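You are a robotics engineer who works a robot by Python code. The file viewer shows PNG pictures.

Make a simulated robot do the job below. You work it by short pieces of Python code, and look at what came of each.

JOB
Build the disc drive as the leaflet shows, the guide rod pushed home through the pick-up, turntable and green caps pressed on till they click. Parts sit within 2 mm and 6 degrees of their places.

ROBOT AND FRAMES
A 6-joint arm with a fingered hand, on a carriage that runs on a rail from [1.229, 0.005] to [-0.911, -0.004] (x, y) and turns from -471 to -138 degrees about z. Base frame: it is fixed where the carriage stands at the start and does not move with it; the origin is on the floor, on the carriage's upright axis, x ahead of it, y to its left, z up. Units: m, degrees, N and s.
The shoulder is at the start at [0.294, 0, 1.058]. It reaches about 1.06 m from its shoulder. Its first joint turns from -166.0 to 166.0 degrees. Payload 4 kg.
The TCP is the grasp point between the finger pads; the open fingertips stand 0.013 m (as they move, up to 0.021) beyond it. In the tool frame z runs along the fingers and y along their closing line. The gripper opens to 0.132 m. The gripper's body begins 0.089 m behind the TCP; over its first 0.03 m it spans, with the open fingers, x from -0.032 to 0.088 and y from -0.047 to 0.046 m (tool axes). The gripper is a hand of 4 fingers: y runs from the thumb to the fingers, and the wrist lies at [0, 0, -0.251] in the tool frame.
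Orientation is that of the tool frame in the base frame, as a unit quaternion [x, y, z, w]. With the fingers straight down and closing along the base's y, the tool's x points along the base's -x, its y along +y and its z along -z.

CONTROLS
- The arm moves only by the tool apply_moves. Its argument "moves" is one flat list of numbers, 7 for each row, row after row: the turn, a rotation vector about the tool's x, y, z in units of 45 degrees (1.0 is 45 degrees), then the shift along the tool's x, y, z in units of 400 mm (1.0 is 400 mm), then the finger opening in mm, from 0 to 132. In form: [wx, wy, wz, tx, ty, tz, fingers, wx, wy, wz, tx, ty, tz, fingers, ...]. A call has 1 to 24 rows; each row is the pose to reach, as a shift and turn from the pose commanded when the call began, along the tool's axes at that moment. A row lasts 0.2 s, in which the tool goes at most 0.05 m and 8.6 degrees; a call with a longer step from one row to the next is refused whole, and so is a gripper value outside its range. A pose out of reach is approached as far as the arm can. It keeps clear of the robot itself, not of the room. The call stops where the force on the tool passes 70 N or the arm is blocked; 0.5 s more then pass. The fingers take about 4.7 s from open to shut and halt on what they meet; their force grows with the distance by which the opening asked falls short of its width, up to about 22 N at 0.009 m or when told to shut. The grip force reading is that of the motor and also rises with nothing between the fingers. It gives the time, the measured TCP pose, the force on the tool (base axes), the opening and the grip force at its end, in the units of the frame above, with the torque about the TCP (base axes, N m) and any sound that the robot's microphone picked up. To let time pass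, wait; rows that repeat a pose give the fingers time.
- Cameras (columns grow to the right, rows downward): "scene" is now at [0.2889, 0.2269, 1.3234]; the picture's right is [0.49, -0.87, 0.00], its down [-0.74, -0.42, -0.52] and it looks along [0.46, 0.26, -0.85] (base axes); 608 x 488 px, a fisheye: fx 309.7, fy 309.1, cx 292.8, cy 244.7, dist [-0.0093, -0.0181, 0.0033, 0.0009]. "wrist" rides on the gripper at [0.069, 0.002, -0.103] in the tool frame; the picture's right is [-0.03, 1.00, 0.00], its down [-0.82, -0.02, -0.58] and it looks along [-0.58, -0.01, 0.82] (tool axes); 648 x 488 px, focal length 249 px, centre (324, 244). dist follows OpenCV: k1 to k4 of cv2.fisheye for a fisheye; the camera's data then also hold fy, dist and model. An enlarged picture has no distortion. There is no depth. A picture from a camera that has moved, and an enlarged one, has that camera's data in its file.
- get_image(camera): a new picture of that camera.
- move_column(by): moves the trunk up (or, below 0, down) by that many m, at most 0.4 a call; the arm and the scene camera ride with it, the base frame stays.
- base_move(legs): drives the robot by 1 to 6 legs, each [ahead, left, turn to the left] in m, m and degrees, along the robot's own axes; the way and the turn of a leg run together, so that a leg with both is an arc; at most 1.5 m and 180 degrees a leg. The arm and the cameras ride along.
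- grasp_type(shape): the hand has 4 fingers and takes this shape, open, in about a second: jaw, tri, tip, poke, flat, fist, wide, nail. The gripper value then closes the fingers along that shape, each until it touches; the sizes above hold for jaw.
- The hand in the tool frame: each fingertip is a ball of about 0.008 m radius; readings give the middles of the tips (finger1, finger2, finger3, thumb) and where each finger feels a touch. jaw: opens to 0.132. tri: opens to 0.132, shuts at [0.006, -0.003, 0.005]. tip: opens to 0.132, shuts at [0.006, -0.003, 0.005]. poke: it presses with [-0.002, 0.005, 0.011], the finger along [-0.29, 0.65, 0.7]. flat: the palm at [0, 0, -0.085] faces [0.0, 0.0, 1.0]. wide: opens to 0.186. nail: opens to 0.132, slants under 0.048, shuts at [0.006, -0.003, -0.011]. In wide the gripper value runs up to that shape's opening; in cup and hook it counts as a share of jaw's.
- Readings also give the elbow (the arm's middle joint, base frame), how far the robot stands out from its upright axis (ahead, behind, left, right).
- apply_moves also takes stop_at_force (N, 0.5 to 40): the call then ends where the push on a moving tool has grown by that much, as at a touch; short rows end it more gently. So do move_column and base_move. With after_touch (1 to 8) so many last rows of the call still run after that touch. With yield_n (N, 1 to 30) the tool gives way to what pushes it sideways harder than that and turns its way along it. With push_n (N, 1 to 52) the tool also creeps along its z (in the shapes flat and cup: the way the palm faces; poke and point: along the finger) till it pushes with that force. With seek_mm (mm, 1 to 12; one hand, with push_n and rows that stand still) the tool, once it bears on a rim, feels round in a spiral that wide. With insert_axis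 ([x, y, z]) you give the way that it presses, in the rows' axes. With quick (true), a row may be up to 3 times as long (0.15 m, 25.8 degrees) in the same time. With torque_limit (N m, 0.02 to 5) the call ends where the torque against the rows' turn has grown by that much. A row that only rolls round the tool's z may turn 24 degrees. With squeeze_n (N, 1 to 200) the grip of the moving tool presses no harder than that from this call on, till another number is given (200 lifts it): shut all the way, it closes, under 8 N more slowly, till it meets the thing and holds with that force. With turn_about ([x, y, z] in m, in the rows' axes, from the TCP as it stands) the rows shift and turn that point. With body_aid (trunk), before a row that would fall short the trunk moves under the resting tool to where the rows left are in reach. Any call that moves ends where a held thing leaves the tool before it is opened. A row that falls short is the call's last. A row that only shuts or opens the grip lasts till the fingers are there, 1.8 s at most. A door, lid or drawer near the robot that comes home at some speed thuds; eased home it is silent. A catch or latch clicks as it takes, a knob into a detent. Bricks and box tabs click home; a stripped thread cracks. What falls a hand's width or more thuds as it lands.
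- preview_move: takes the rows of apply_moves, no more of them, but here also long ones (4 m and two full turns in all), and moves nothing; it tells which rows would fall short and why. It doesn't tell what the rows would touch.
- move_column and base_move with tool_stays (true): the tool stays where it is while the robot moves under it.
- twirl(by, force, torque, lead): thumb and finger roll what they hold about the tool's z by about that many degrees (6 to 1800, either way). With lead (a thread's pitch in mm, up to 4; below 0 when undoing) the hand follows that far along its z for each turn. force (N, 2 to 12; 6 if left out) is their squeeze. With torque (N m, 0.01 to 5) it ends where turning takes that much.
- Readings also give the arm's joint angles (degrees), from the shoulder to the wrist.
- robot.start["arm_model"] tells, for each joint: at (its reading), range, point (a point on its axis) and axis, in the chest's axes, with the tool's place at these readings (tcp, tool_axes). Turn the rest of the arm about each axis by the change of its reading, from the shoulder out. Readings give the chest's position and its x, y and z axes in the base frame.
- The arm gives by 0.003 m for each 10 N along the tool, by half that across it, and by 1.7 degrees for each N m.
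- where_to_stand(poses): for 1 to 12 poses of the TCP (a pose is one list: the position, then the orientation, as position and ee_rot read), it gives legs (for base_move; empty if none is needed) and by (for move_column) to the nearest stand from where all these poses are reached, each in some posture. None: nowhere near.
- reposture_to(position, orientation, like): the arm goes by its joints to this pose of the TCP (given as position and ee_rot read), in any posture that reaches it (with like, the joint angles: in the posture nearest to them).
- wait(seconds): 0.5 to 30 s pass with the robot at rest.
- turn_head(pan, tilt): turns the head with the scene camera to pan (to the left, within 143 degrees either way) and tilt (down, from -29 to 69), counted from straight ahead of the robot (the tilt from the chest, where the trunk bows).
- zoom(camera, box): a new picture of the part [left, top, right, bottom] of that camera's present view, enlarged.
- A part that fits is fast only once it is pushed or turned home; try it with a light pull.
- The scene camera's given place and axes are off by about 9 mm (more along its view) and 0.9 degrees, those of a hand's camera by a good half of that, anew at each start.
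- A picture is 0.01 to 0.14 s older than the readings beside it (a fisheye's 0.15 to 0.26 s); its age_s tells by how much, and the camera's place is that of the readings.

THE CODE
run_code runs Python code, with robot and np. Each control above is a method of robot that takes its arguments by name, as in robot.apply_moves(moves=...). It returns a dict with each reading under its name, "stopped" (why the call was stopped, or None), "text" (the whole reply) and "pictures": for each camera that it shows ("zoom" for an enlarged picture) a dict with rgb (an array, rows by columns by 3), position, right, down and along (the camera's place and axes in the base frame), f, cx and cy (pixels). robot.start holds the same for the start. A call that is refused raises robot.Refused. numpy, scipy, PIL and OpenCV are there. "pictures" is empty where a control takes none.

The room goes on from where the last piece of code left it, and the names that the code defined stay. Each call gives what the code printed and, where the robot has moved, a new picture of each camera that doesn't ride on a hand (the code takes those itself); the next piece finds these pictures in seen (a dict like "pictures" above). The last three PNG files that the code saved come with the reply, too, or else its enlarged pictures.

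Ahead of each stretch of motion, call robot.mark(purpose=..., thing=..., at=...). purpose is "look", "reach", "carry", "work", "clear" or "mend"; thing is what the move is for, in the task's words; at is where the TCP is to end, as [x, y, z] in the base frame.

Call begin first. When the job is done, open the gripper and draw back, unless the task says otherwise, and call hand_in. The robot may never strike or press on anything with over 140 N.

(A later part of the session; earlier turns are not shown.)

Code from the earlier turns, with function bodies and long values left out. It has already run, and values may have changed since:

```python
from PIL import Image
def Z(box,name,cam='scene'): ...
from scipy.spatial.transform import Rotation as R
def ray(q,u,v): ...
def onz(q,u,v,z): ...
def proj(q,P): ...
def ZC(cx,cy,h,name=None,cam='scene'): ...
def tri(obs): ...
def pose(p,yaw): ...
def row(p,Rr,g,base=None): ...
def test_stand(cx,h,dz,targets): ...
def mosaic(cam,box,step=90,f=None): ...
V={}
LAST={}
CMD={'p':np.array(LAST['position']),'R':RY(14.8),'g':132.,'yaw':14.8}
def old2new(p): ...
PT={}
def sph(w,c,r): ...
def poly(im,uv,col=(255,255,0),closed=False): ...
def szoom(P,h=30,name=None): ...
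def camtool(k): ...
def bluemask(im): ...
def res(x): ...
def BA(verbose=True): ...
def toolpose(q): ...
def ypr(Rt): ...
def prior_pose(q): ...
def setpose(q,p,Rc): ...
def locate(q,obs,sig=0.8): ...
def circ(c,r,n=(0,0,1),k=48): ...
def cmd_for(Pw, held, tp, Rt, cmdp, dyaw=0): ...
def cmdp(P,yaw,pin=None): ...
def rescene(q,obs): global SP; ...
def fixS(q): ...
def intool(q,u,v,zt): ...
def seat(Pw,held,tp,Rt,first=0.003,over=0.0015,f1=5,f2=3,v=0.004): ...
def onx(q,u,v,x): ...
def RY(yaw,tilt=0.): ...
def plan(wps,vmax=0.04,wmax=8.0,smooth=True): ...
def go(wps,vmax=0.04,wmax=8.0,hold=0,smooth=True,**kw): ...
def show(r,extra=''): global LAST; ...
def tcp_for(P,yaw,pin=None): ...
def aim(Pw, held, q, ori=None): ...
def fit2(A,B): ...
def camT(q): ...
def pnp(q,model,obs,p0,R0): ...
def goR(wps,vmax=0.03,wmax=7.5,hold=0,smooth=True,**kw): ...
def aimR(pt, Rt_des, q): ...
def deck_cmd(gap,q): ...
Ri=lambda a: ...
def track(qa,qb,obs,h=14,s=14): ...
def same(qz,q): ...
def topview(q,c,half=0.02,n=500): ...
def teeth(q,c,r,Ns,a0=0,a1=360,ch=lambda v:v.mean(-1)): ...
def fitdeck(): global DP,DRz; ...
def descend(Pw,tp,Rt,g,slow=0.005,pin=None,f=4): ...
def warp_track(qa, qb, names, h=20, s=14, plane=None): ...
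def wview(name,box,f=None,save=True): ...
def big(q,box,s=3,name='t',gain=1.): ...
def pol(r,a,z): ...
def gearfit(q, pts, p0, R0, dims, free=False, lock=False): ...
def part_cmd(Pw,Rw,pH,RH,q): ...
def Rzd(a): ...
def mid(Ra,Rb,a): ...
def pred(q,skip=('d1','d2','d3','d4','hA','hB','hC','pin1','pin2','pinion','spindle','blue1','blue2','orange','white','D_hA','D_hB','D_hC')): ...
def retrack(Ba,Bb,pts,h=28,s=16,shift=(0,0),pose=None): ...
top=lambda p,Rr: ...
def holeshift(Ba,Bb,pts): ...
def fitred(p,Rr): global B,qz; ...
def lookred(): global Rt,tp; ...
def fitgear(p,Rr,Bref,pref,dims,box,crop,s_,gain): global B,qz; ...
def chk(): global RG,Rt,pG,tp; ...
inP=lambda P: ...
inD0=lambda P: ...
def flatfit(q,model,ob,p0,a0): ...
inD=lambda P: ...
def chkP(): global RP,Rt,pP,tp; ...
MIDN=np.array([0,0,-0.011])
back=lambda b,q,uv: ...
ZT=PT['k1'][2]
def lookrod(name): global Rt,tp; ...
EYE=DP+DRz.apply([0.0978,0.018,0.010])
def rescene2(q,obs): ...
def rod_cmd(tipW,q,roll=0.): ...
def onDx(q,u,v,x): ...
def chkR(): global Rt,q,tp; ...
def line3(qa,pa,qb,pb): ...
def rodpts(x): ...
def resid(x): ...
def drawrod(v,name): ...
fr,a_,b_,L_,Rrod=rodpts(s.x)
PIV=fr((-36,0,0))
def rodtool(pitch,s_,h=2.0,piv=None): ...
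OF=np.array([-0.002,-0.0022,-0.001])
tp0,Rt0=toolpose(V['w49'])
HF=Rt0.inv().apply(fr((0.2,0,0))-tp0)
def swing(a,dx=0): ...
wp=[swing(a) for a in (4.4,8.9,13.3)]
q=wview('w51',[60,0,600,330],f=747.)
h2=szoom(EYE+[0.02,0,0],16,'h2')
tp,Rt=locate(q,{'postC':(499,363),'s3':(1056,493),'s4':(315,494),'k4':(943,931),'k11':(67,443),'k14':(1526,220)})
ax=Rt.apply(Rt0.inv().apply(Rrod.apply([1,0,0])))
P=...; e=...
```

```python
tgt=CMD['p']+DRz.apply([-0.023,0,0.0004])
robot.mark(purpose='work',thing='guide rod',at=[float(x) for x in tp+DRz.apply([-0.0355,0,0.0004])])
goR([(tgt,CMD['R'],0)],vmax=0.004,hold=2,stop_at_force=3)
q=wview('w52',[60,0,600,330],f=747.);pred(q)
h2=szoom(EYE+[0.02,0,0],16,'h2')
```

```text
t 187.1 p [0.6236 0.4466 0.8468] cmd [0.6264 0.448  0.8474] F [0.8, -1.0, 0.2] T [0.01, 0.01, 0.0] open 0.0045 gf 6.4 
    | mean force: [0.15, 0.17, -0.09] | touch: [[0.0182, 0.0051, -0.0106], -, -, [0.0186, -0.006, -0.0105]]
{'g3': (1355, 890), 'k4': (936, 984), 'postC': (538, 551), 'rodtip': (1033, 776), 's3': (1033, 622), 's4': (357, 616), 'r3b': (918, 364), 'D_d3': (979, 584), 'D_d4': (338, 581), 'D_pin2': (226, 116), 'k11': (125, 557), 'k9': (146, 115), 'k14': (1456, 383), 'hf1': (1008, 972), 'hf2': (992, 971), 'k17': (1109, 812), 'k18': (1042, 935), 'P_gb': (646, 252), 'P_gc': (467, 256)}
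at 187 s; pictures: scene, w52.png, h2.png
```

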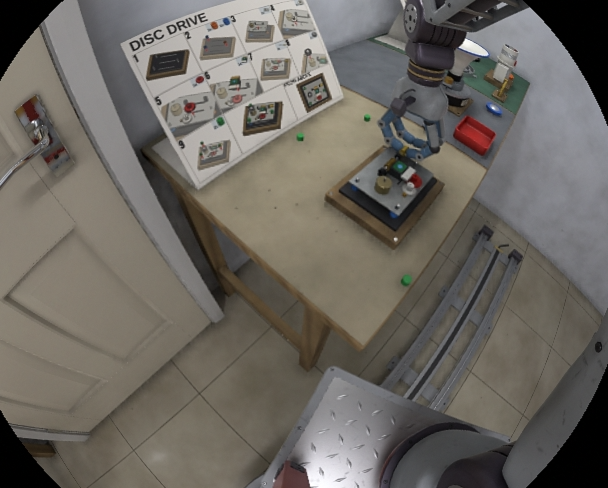

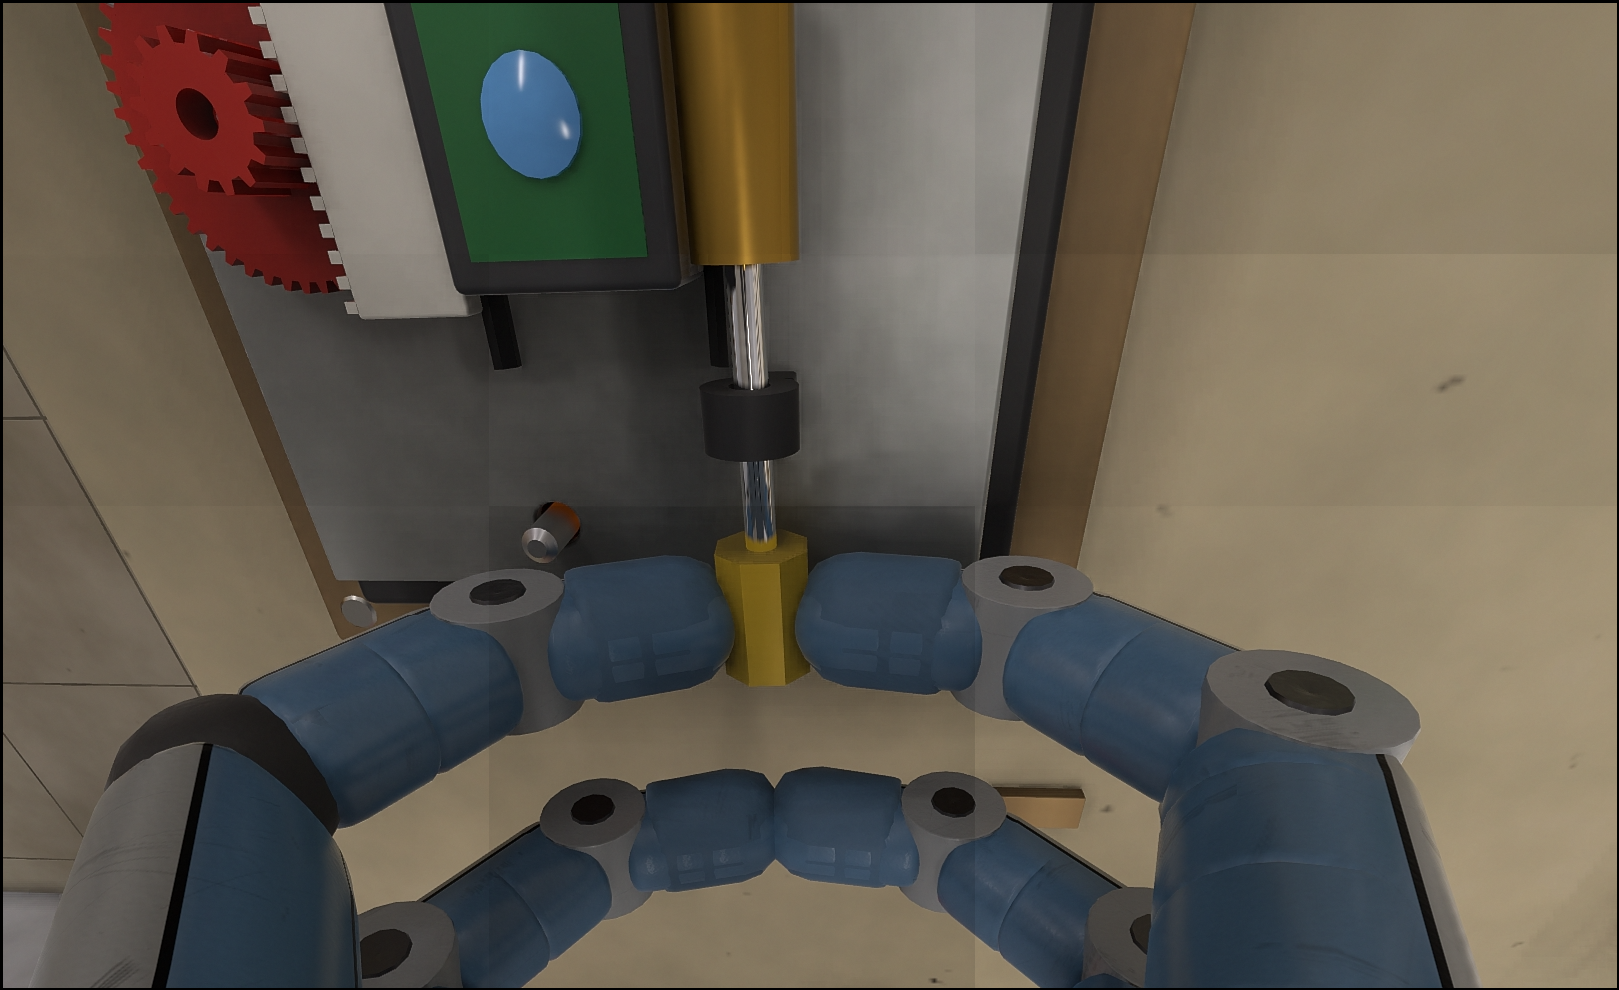

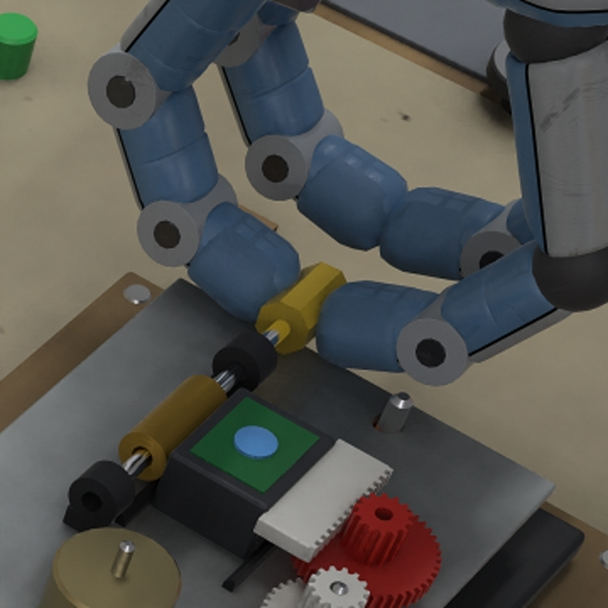

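```python
tp,Rt=locate(q,{'postC':(536,549),'s4':(358,611),'k4':(934,980),'k11':(126,553),'k14':(1450,383),'k17':(1106,809)})
hf=inD(tp+Rt.apply(HF));print('handle front',hf)
assert abs(hf[1]-18)<1.2 and abs(hf[2]-10)<1.3
tgt=CMD['p']+DRz.apply([-(hf[0]-97.8+2.5)/1000,0,0])
goR([(tgt,CMD['R'],0)],vmax=0.0013,hold=2,stop_at_force=8,squeeze_n=8)
q=wview('w53',[60,0,600,330],f=747.);pred(q)
h2=szoom(EYE+[0.02,0,0],16,'h2')
```

```text
e [0.04 0.69 1.1 ] [-0.09 -0.22  0.09] {'postC': [0.6, -0.7], 's4': [-0.8, 1.6], 'k4': [-0.4, 0.2], 'k11': [0.4, -0.0], 'k14': [0.3, -0.4], 'k17': [-0.7, 0.3]}
tool [624.02 446.41 845.77] [-0.02  0.23 -4.01] minus cmd [-2.36 -1.6  -1.64] minus reading [ 0.42 -0.19 -1.03]
handle front [110.1   18.44   9.54]
t 190.1 p [0.611  0.4456 0.8459] cmd [0.6116 0.448  0.8474] F [4.6, -0.6, -0.6] T [-0.03, 0.07, 0.0] open 0.0035 gf 8.1 
    | mean force: [3.21, 0.03, -0.01] | touch: [[0.0177, 0.0065, -0.0103], -, -, [0.0178, -0.0064, -0.01]]
{'g3': (1326, 916), 'postC': (556, 625), 'rodtip': (1019, 809), 's3': (1016, 672), 's4': (380, 664), 'r3b': (906, 448), 'D_d3': (961, 651), 'D_d4': (368, 644), 'D_pin1': (155, 15), 'D_pin2': (285, 267), 'k11': (158, 603), 'k9': (188, 209), 'gb': (1556, 259), 'gc': (1605, 95), 'k14': (1411, 453), 'k16': (1589, 722), 'k17': (1092, 841), 'k18': (1030, 955), 'P_ga': (628, 126), 'P_gb': (657, 384), 'P_gc': (497, 385), 'P_gd': (440, 132)}
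at 190 s; pictures: scene, w53.png, h2.png
```

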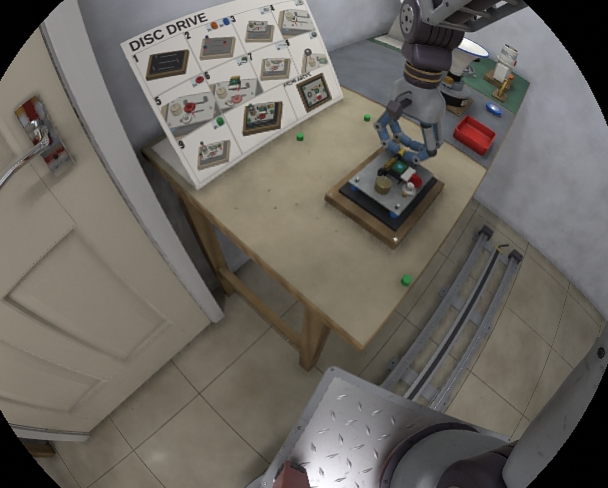

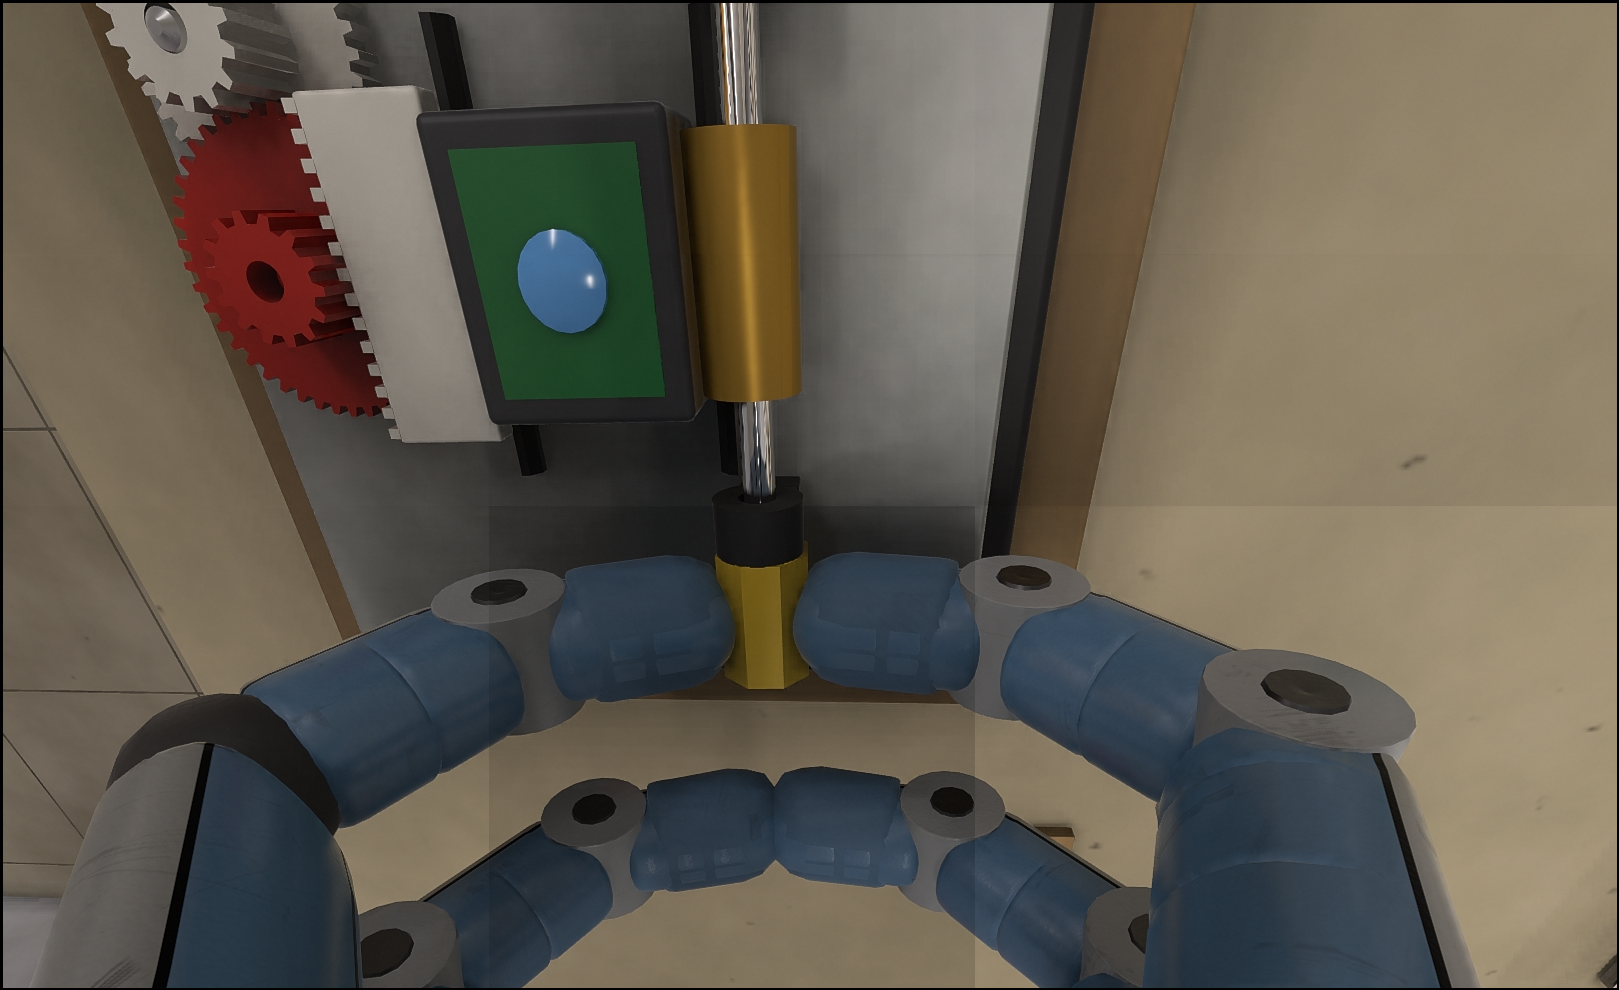

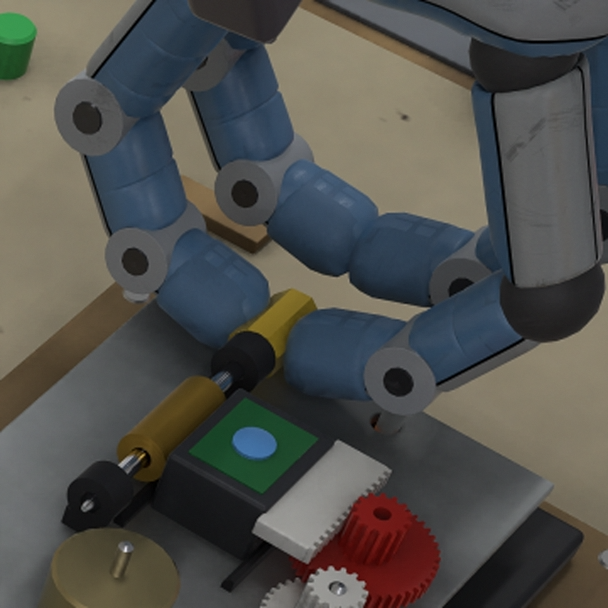

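```python
print(LAST['text'])
a=ZC(276,66,26,'a');b=ZC(312,60,26,'b');c=ZC(212,146,32,'c')
```

```text
time_s: 190.1
position: [0.611, 0.4456, 0.8459]
ee_rot: [0.0, 0.999, -0.035, -0.004]
force: [4.6, -0.6, -0.6]
mean force: [3.21, 0.03, -0.01]
wrist_torque: [-0.03, 0.07, 0.0]
opening: 0.0035
gripper_force: 8.1
shape: nail
fingertips: [[0.0182, 0.0106, -0.0108], [-0.0179, 0.006, -0.0122], [-0.0174, -0.006, -0.0115], [0.0182, -0.0124, -0.0112]]
touch: [[0.0177, 0.0065, -0.0103], -, -, [0.0178, -0.0064, -0.01]]
joint angles: [-29.4, 28.6, 0.0, 102.1, -3.3, 52.4, -43.7]
elbow: [0.3895, 0.2457, 1.3106]
joints allow a turn about the tool's z of: [210.0, -130.0]
trunk travel left (down, up): [-0.273, 0.355]
robot x, y, heading: [-0.0858, -0.0025, 14.9]
stands out: [1.53, 1.052, 0.392, 0.515]
chest position: [0.2195, 0.0806, 0.959]
chest axes: [[0.9668, 0.2557, -0.0001], [-0.2557, 0.9668, 0.0], [0.0001, 0.0, 1.0]]
head pan, tilt: [29.4, 58.5]
at 190 s; pictures: a.png, b.png, c.png
```

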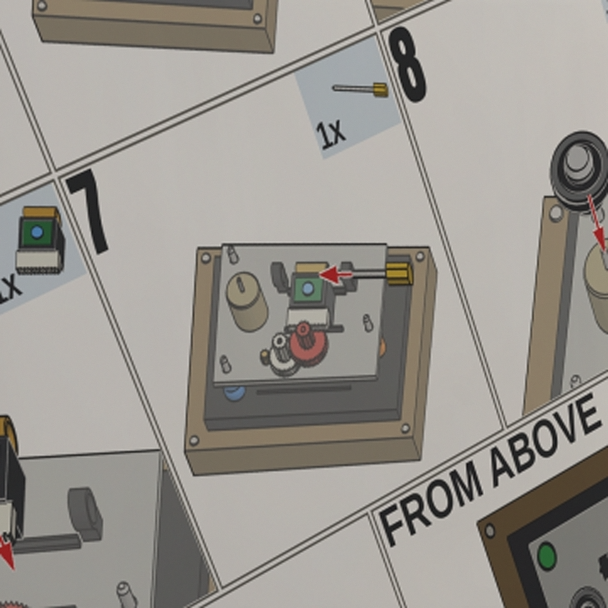

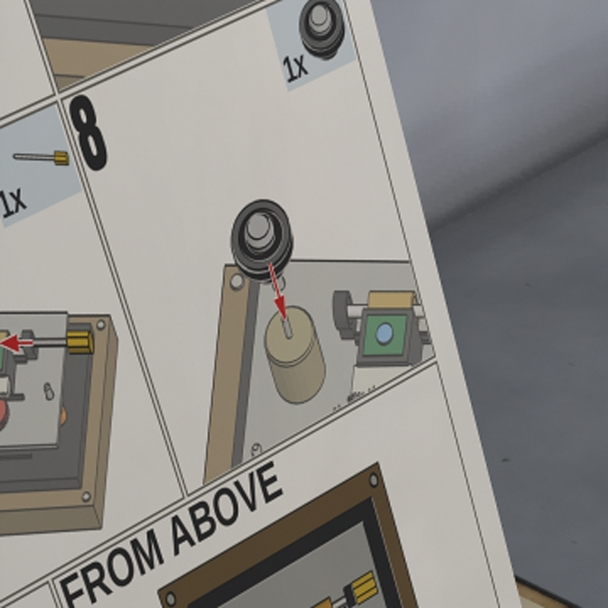

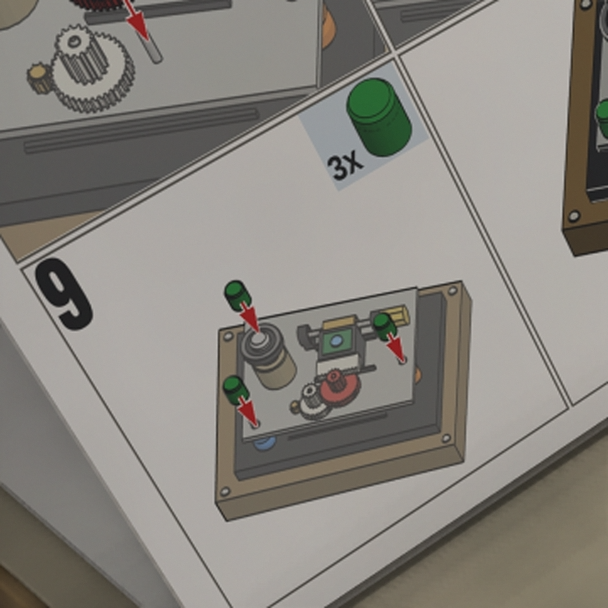

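```python
a=ZC(315,90,22,None);big(a,[100,120,520,520],3,'a',1.3)
z_=robot.zoom(camera='wrist',box=[270,150,360,240])['pictures']['zoom'];Image.fromarray(np.clip(z_['rgb']*1.6,0,255).astype(np.uint8)).save('b.png')
big(h2,[40,270,340,560],4,'c',1.5)
tp,Rt=locate(q,{'k11':(160,608),'k14':(1414,461),'k17':(1095,846),'k16':(1593,728),'k18':(1032,958)})
print('handle front',inD(tp+Rt.apply(HF)))
for n,uv in {'P_ga':(636,142),'P_gb':(665,396),'P_gc':(505,399),'P_gd':(448,149),'D_pin1':(166,28)}.items(): print(n,inD(onz(q,*uv,PT[n][2])),inD(PT[n]))
```

```text
e [-0.96 -0.38 -0.74] [-0.07 -0.1   0.  ] {'k11': [0.3, 0.0], 'k14': [0.5, -0.6], 'k17': [-0.5, 0.1], 'k16': [-0.6, -0.1], 'k18': [0.1, 1.0]}
tool [610.73 446.15 846.24] [-0.06  0.18 -4.01] minus cmd [-0.86 -1.82 -1.17] minus reading [-0.27  0.55  0.34]
handle front [96.8  18.24  9.98]
P_ga [55.43  9.14 16.4 ] [55.22  8.78 16.4 ]
P_gb [77.44  9.26 16.4 ] [77.38  8.78 16.4 ]
P_gc [77.62 -8.89 16.4 ] [77.38 -9.34 16.4 ]
P_gd [55.54 -8.96 16.4 ] [55.23 -9.35 16.4 ]
D_pin1 [ 46.16 -33.68  14.5 ] [ 46.17 -34.45  14.5 ]
at 190 s; pictures: a.png, b.png, c.png
```

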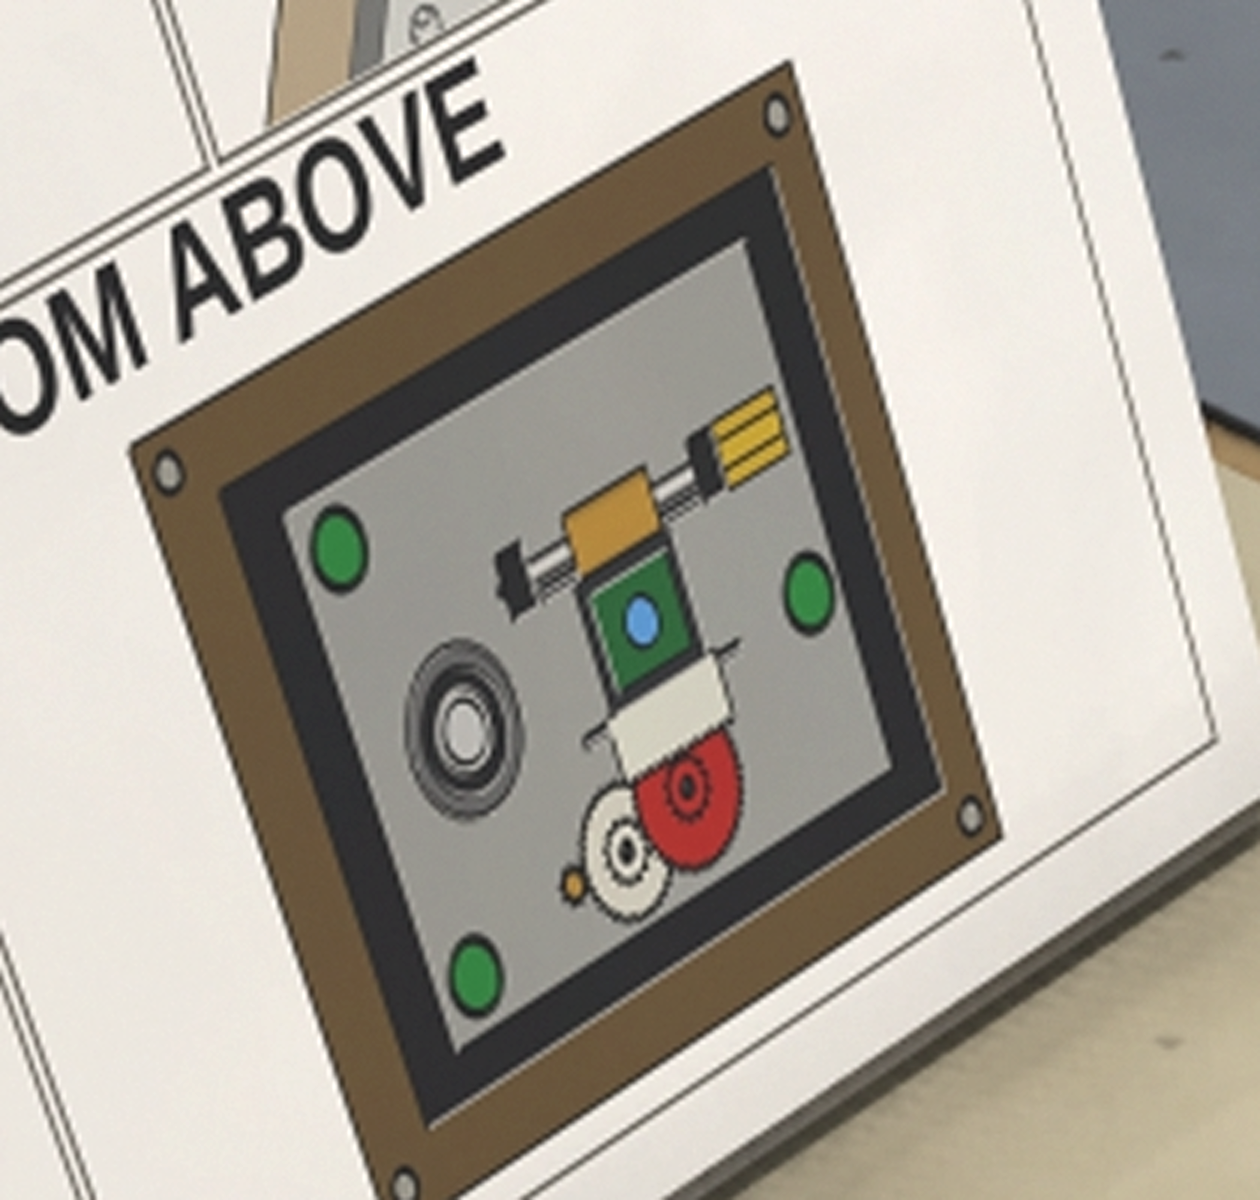

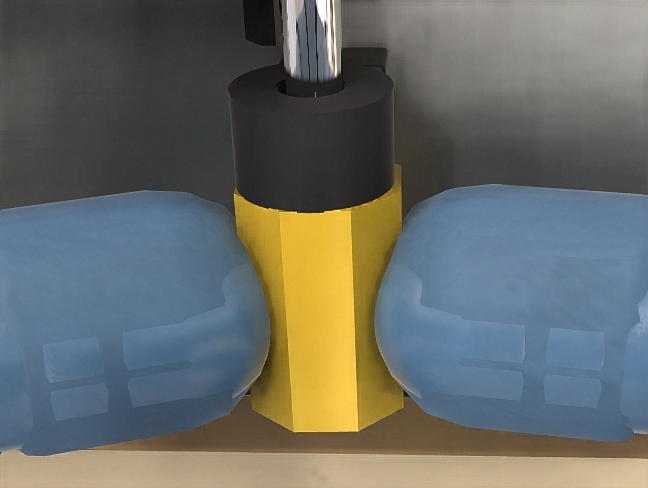

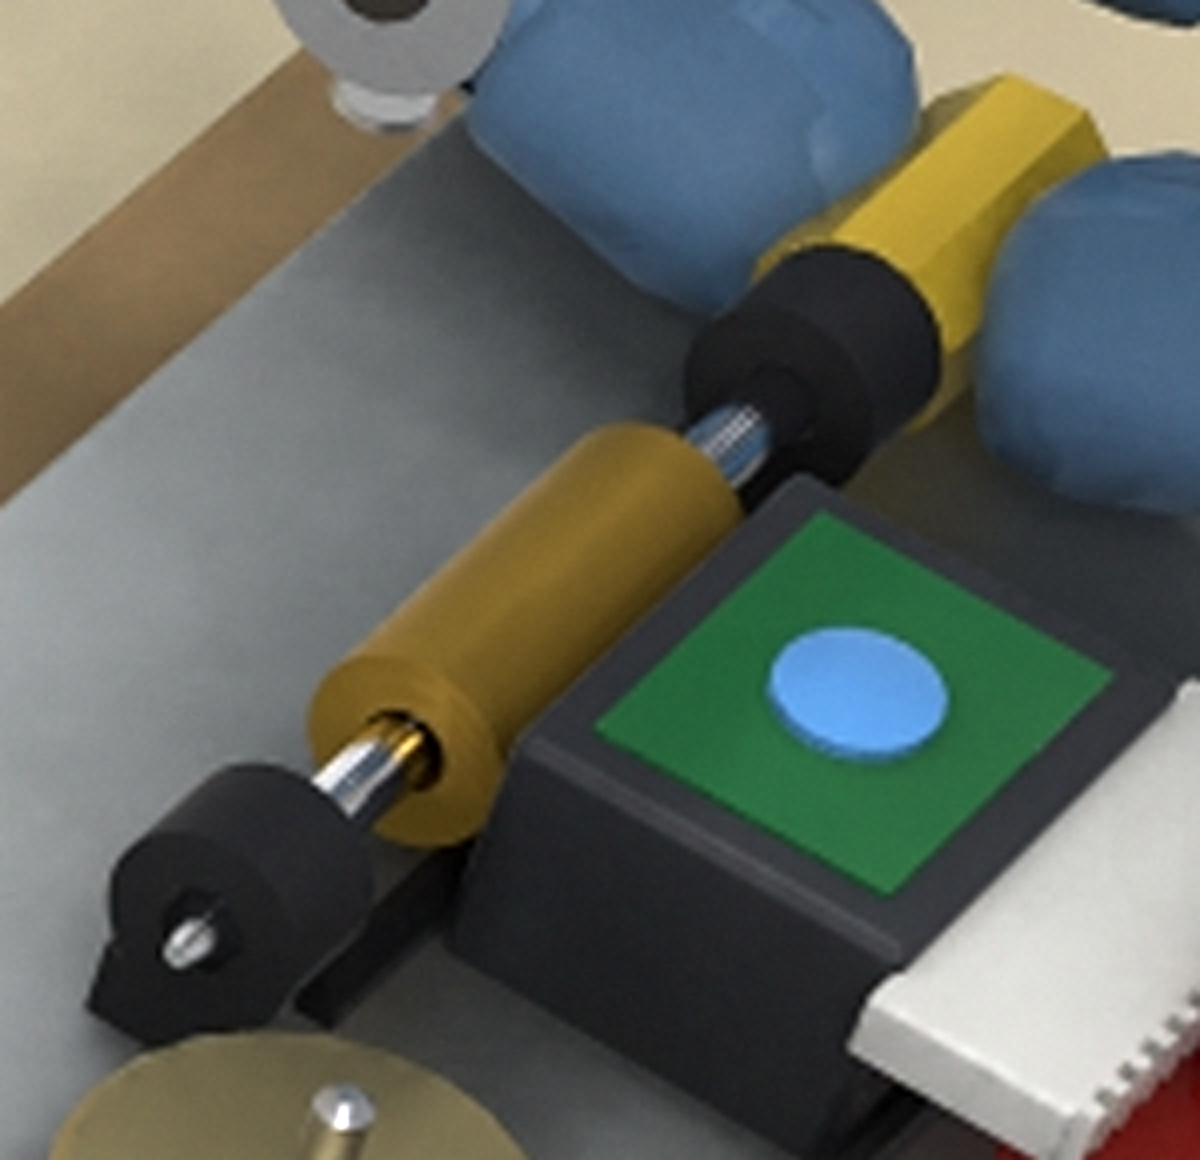

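```python
home_cmd=CMD['p'].copy()
goR([(CMD['p']+DRz.apply([-0.004,0,0]),CMD['R'],0)],vmax=0.001,hold=2,stop_at_force=11,squeeze_n=12)
z_=robot.zoom(camera='wrist',box=[270,150,360,240])['pictures']['zoom'];Image.fromarray(np.clip(z_['rgb']*1.6,0,255).astype(np.uint8)).save('b.png')
h2=szoom(EYE+[0.02,0,0],16);big(h2,[40,270,340,560],4,'c',1.5)
```

```text
t 191.5 p [0.6067 0.4455 0.8474] cmd [0.6076 0.448  0.8474] F [6.5, -0.8, 1.1] T [0.0, 0.08, 0.02] open 0.0024 gf 12.6 
    | mean force: [7.02, -1.0, 0.68] | touch: [[0.0174, 0.0051, -0.0088], -, -, [0.018, -0.006, -0.0092]]
at 192 s; pictures: scene, b.png, c.png
```

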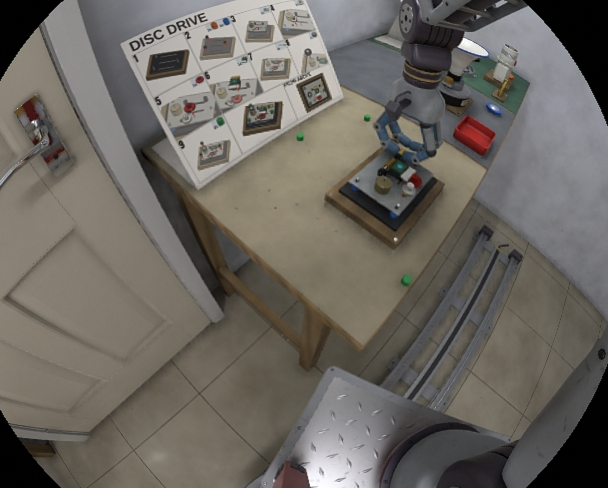

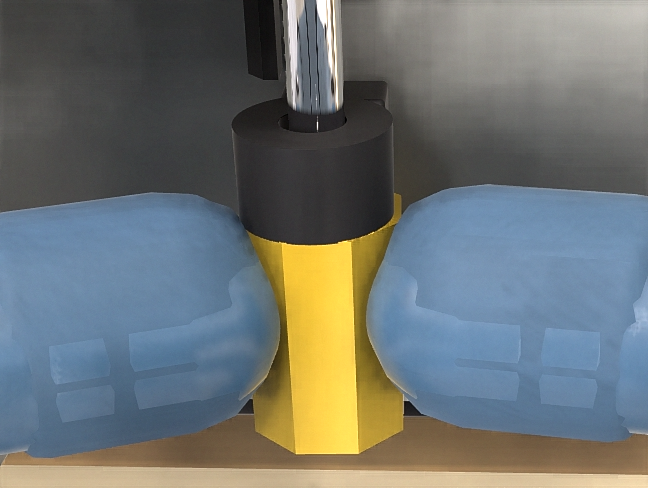

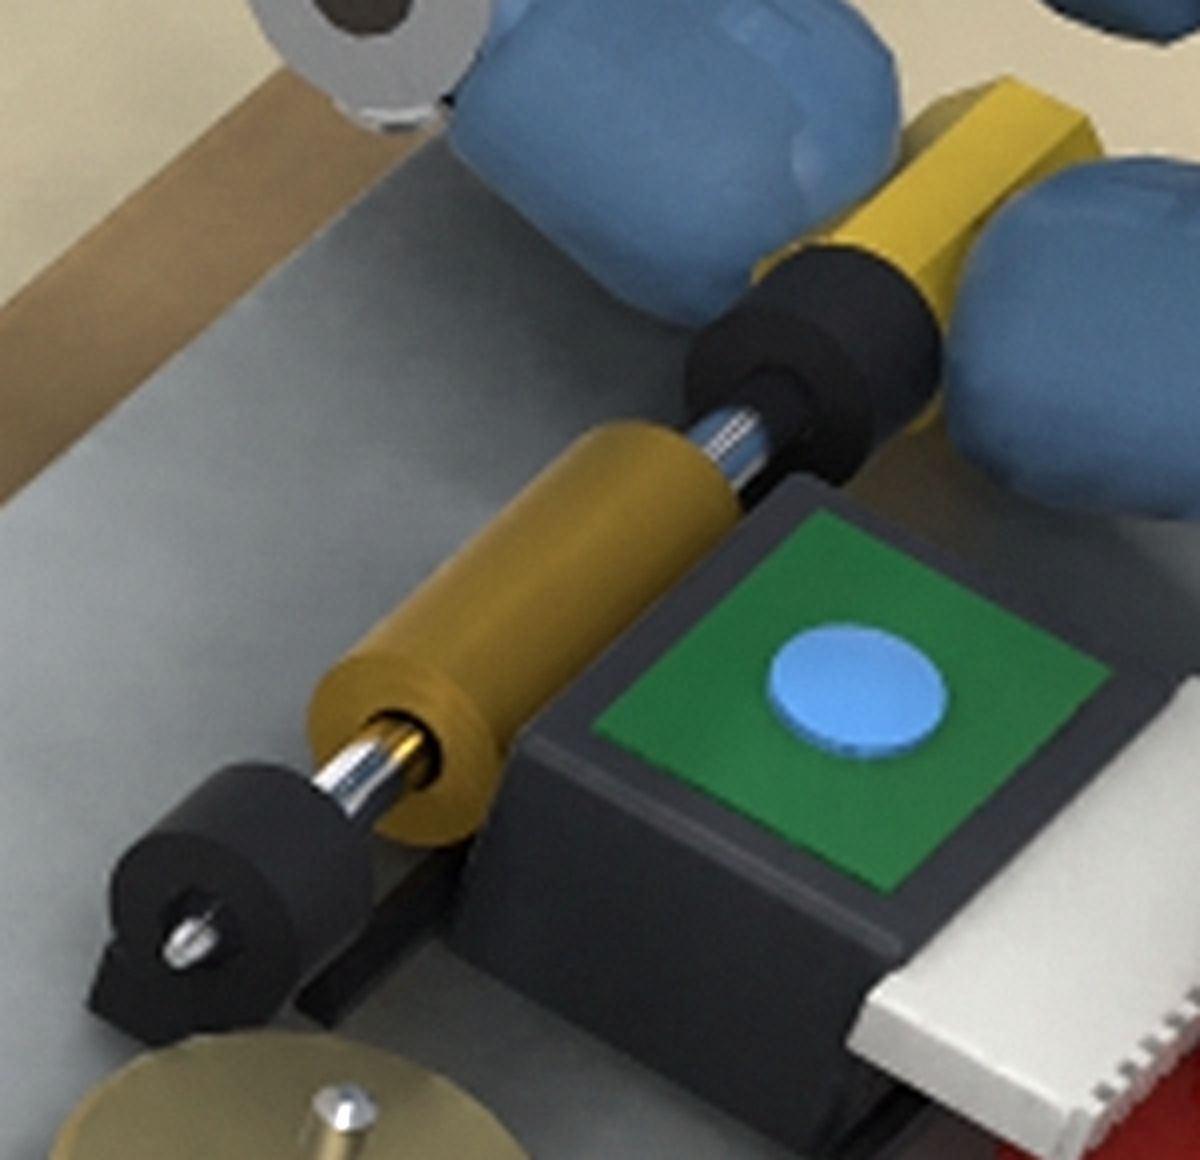

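```python
OFF=np.array([-0.0015,-0.0018,-0.0011])
c0=CMD['p']+DRz.apply([0.0012,0,0]);R0_=CMD['R']
robot.mark(purpose='clear',thing='guide rod',at=[float(x) for x in c0+OFF+[0,0,0.024]])
goR([(c0,R0_,15)],hold=3)
goR([(c0+[0,0,0.024],R0_,17)],vmax=0.008)
TT=np.r_[PT['turn'][:2],ZT+0.0097];print(PT['turn'])
hov=cmdp(TT+[0,0,0.04],(0,0),MIDN)
robot.mark(purpose='reach',thing='turntable',at=[float(x) for x in tcp_for(TT,(0,0),MIDN)])
goR([(CMD['p']+[0.07,0.008,0.008],RY(0),24),(hov,RY(0),30)],vmax=0.025,hold=2)
q=wview('w54',[60,0,600,400],f=747.);pred(q)
h2=szoom(DP+[0.06,0,0.01],45,'h2')
```

```text
t 192.8 p [0.6075 0.4462 0.8451] cmd [0.6088 0.448  0.8474] F [0.1, 0.2, 0.1] T [0.0, -0.04, 0.0] open 0.0148 gf 0.1 
    | mean force: [0.61, 0.05, 0.65]
t 194.0 p [0.606 0.446 0.871] cmd [0.6088 0.448  0.8714] F [0.1, -0.5, 0.1] T [-0.02, -0.01, 0.01] open 0.0164 gf 0.1 
[0.7834 0.4672 0.8181]
t 196.1 p [0.7819 0.4683 0.8395] cmd [0.7849 0.469  0.842 ] F [0.1, -0.5, 0.2] T [-0.02, 0.0, -0.01] open 0.0286 gf 0.0 
    | mean force: [0.23, 0.3, -0.38]
{'k4': (887, 457), 'turn': (772, 636), 'hf1': (1011, 322), 'hf2': (981, 328), 'hr1': (996, 445), 'hr2': (967, 448), 'k18': (1064, 301)}
at 196 s; pictures: scene, w54.png, h2.png
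```

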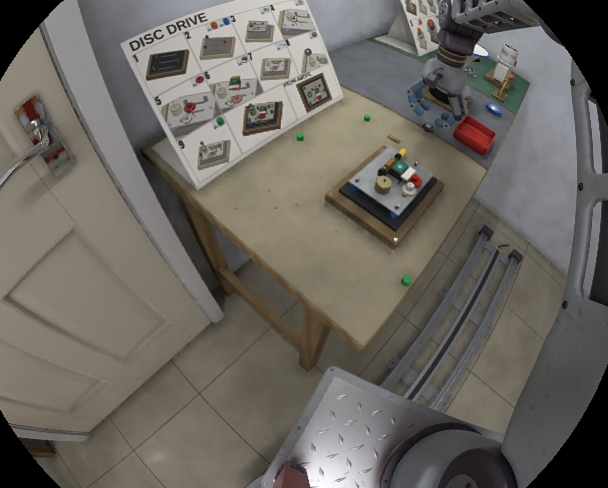

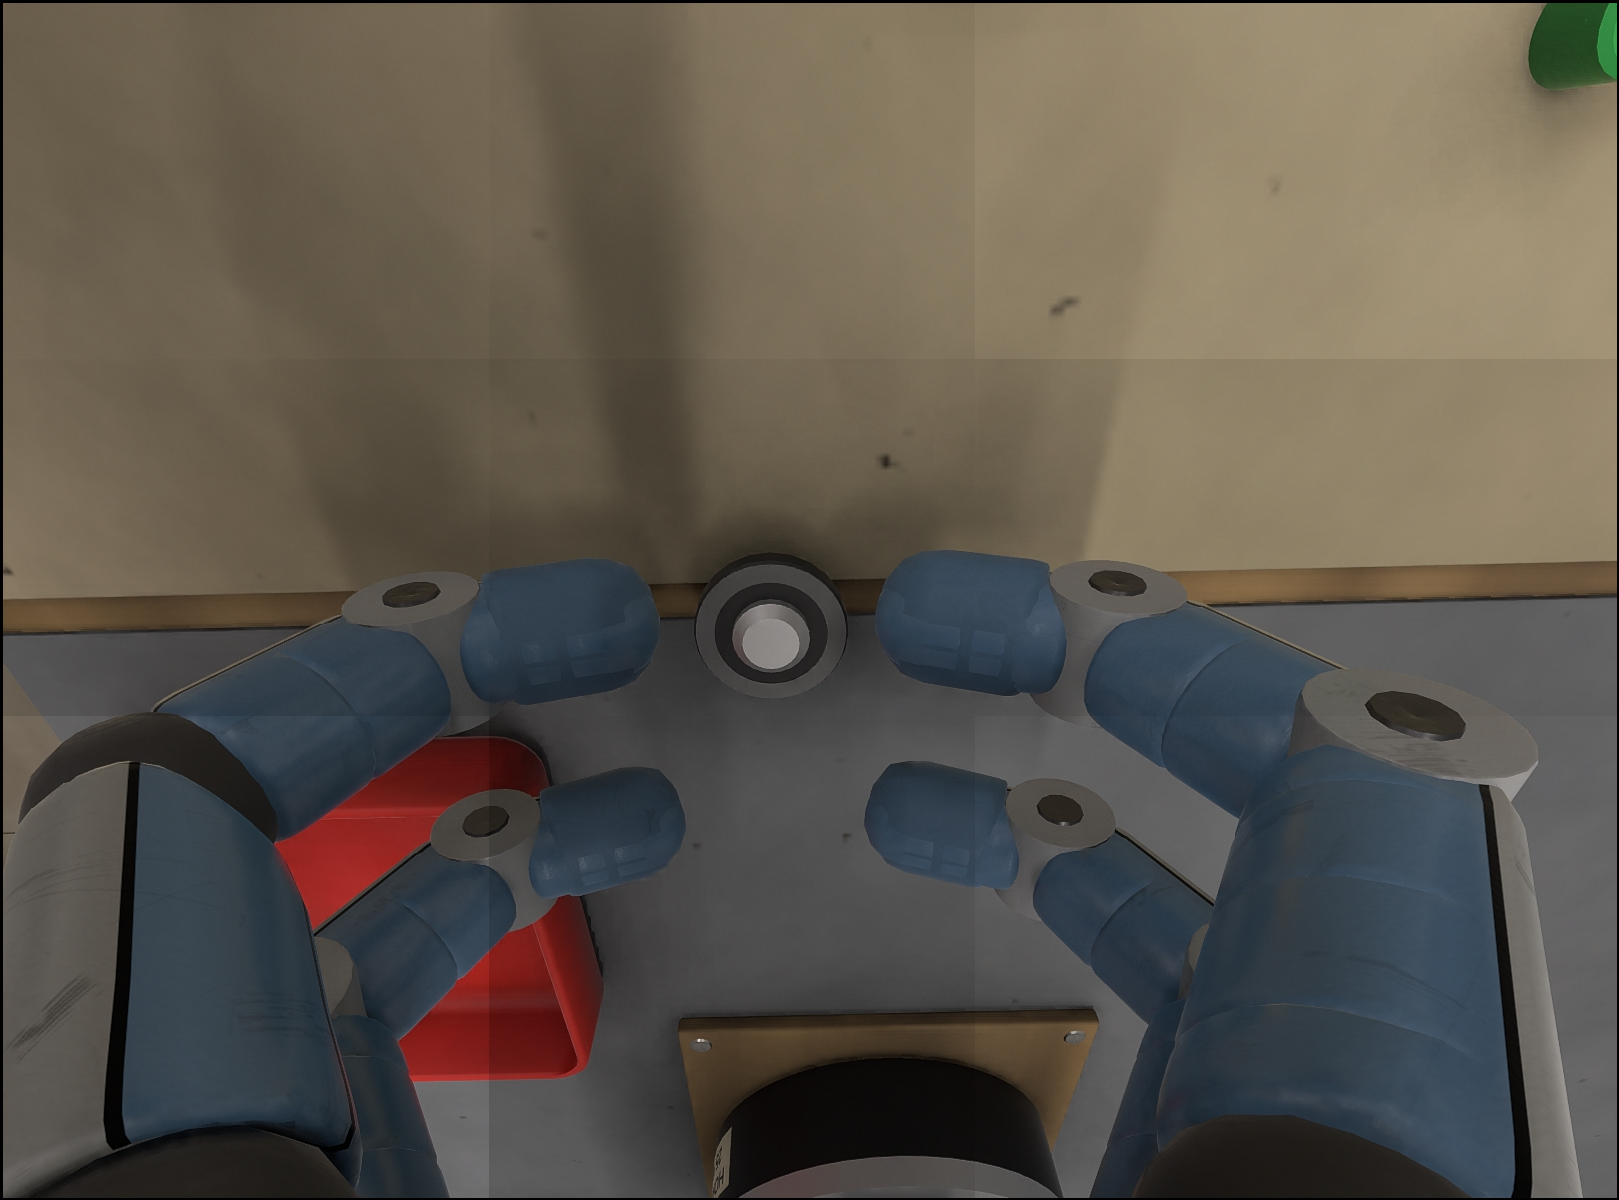

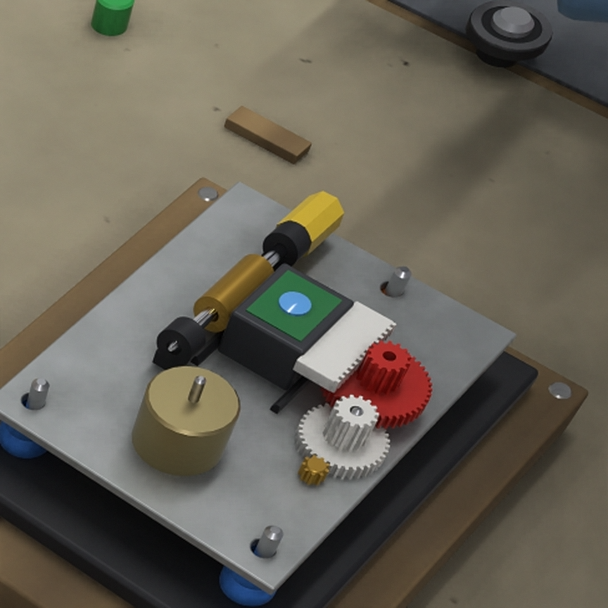

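```python
tp,Rt=locate(q,{'k4':(885,461),'k18':(1064,306),'turn':(770.5,643)})
t1=szoom(PT['turn'],45,None);tb=big(t1,[230,240,380,390],7,'a',1.6)
t2=szoom(PT['turn']+[0.03,-0.06,0.0],45,'b')
zz=wview('w54z',[285,175,350,240],f=249*6.,save=False);setpose(zz,q['position'],R.from_matrix(np.array([q['right'],q['down'],q['along']]).T));zb=big(zz,[0,0,zz['rgb'].shape[1],zz['rgb'].shape[0]],3,'c',1.6)
print(proj(zb,PT['turn']),proj(tb,PT['turn']))
```

```text
e [-0.51  0.37 -1.35] [ 0.03 -0.03 -0.02] {'k4': [0.9, 1.0], 'k18': [-0.4, -0.3], 'turn': [-0.4, -0.7]}
tool [781.28 467.46 839.21] [-0.12 -0.07  0.07] minus cmd [-3.57 -1.56 -2.83] minus reading [-0.62 -0.84 -0.29]
[572.3779 708.2624] [229.3963 758.094 ]
at 196 s; pictures: a.png, b.png, c.png
```

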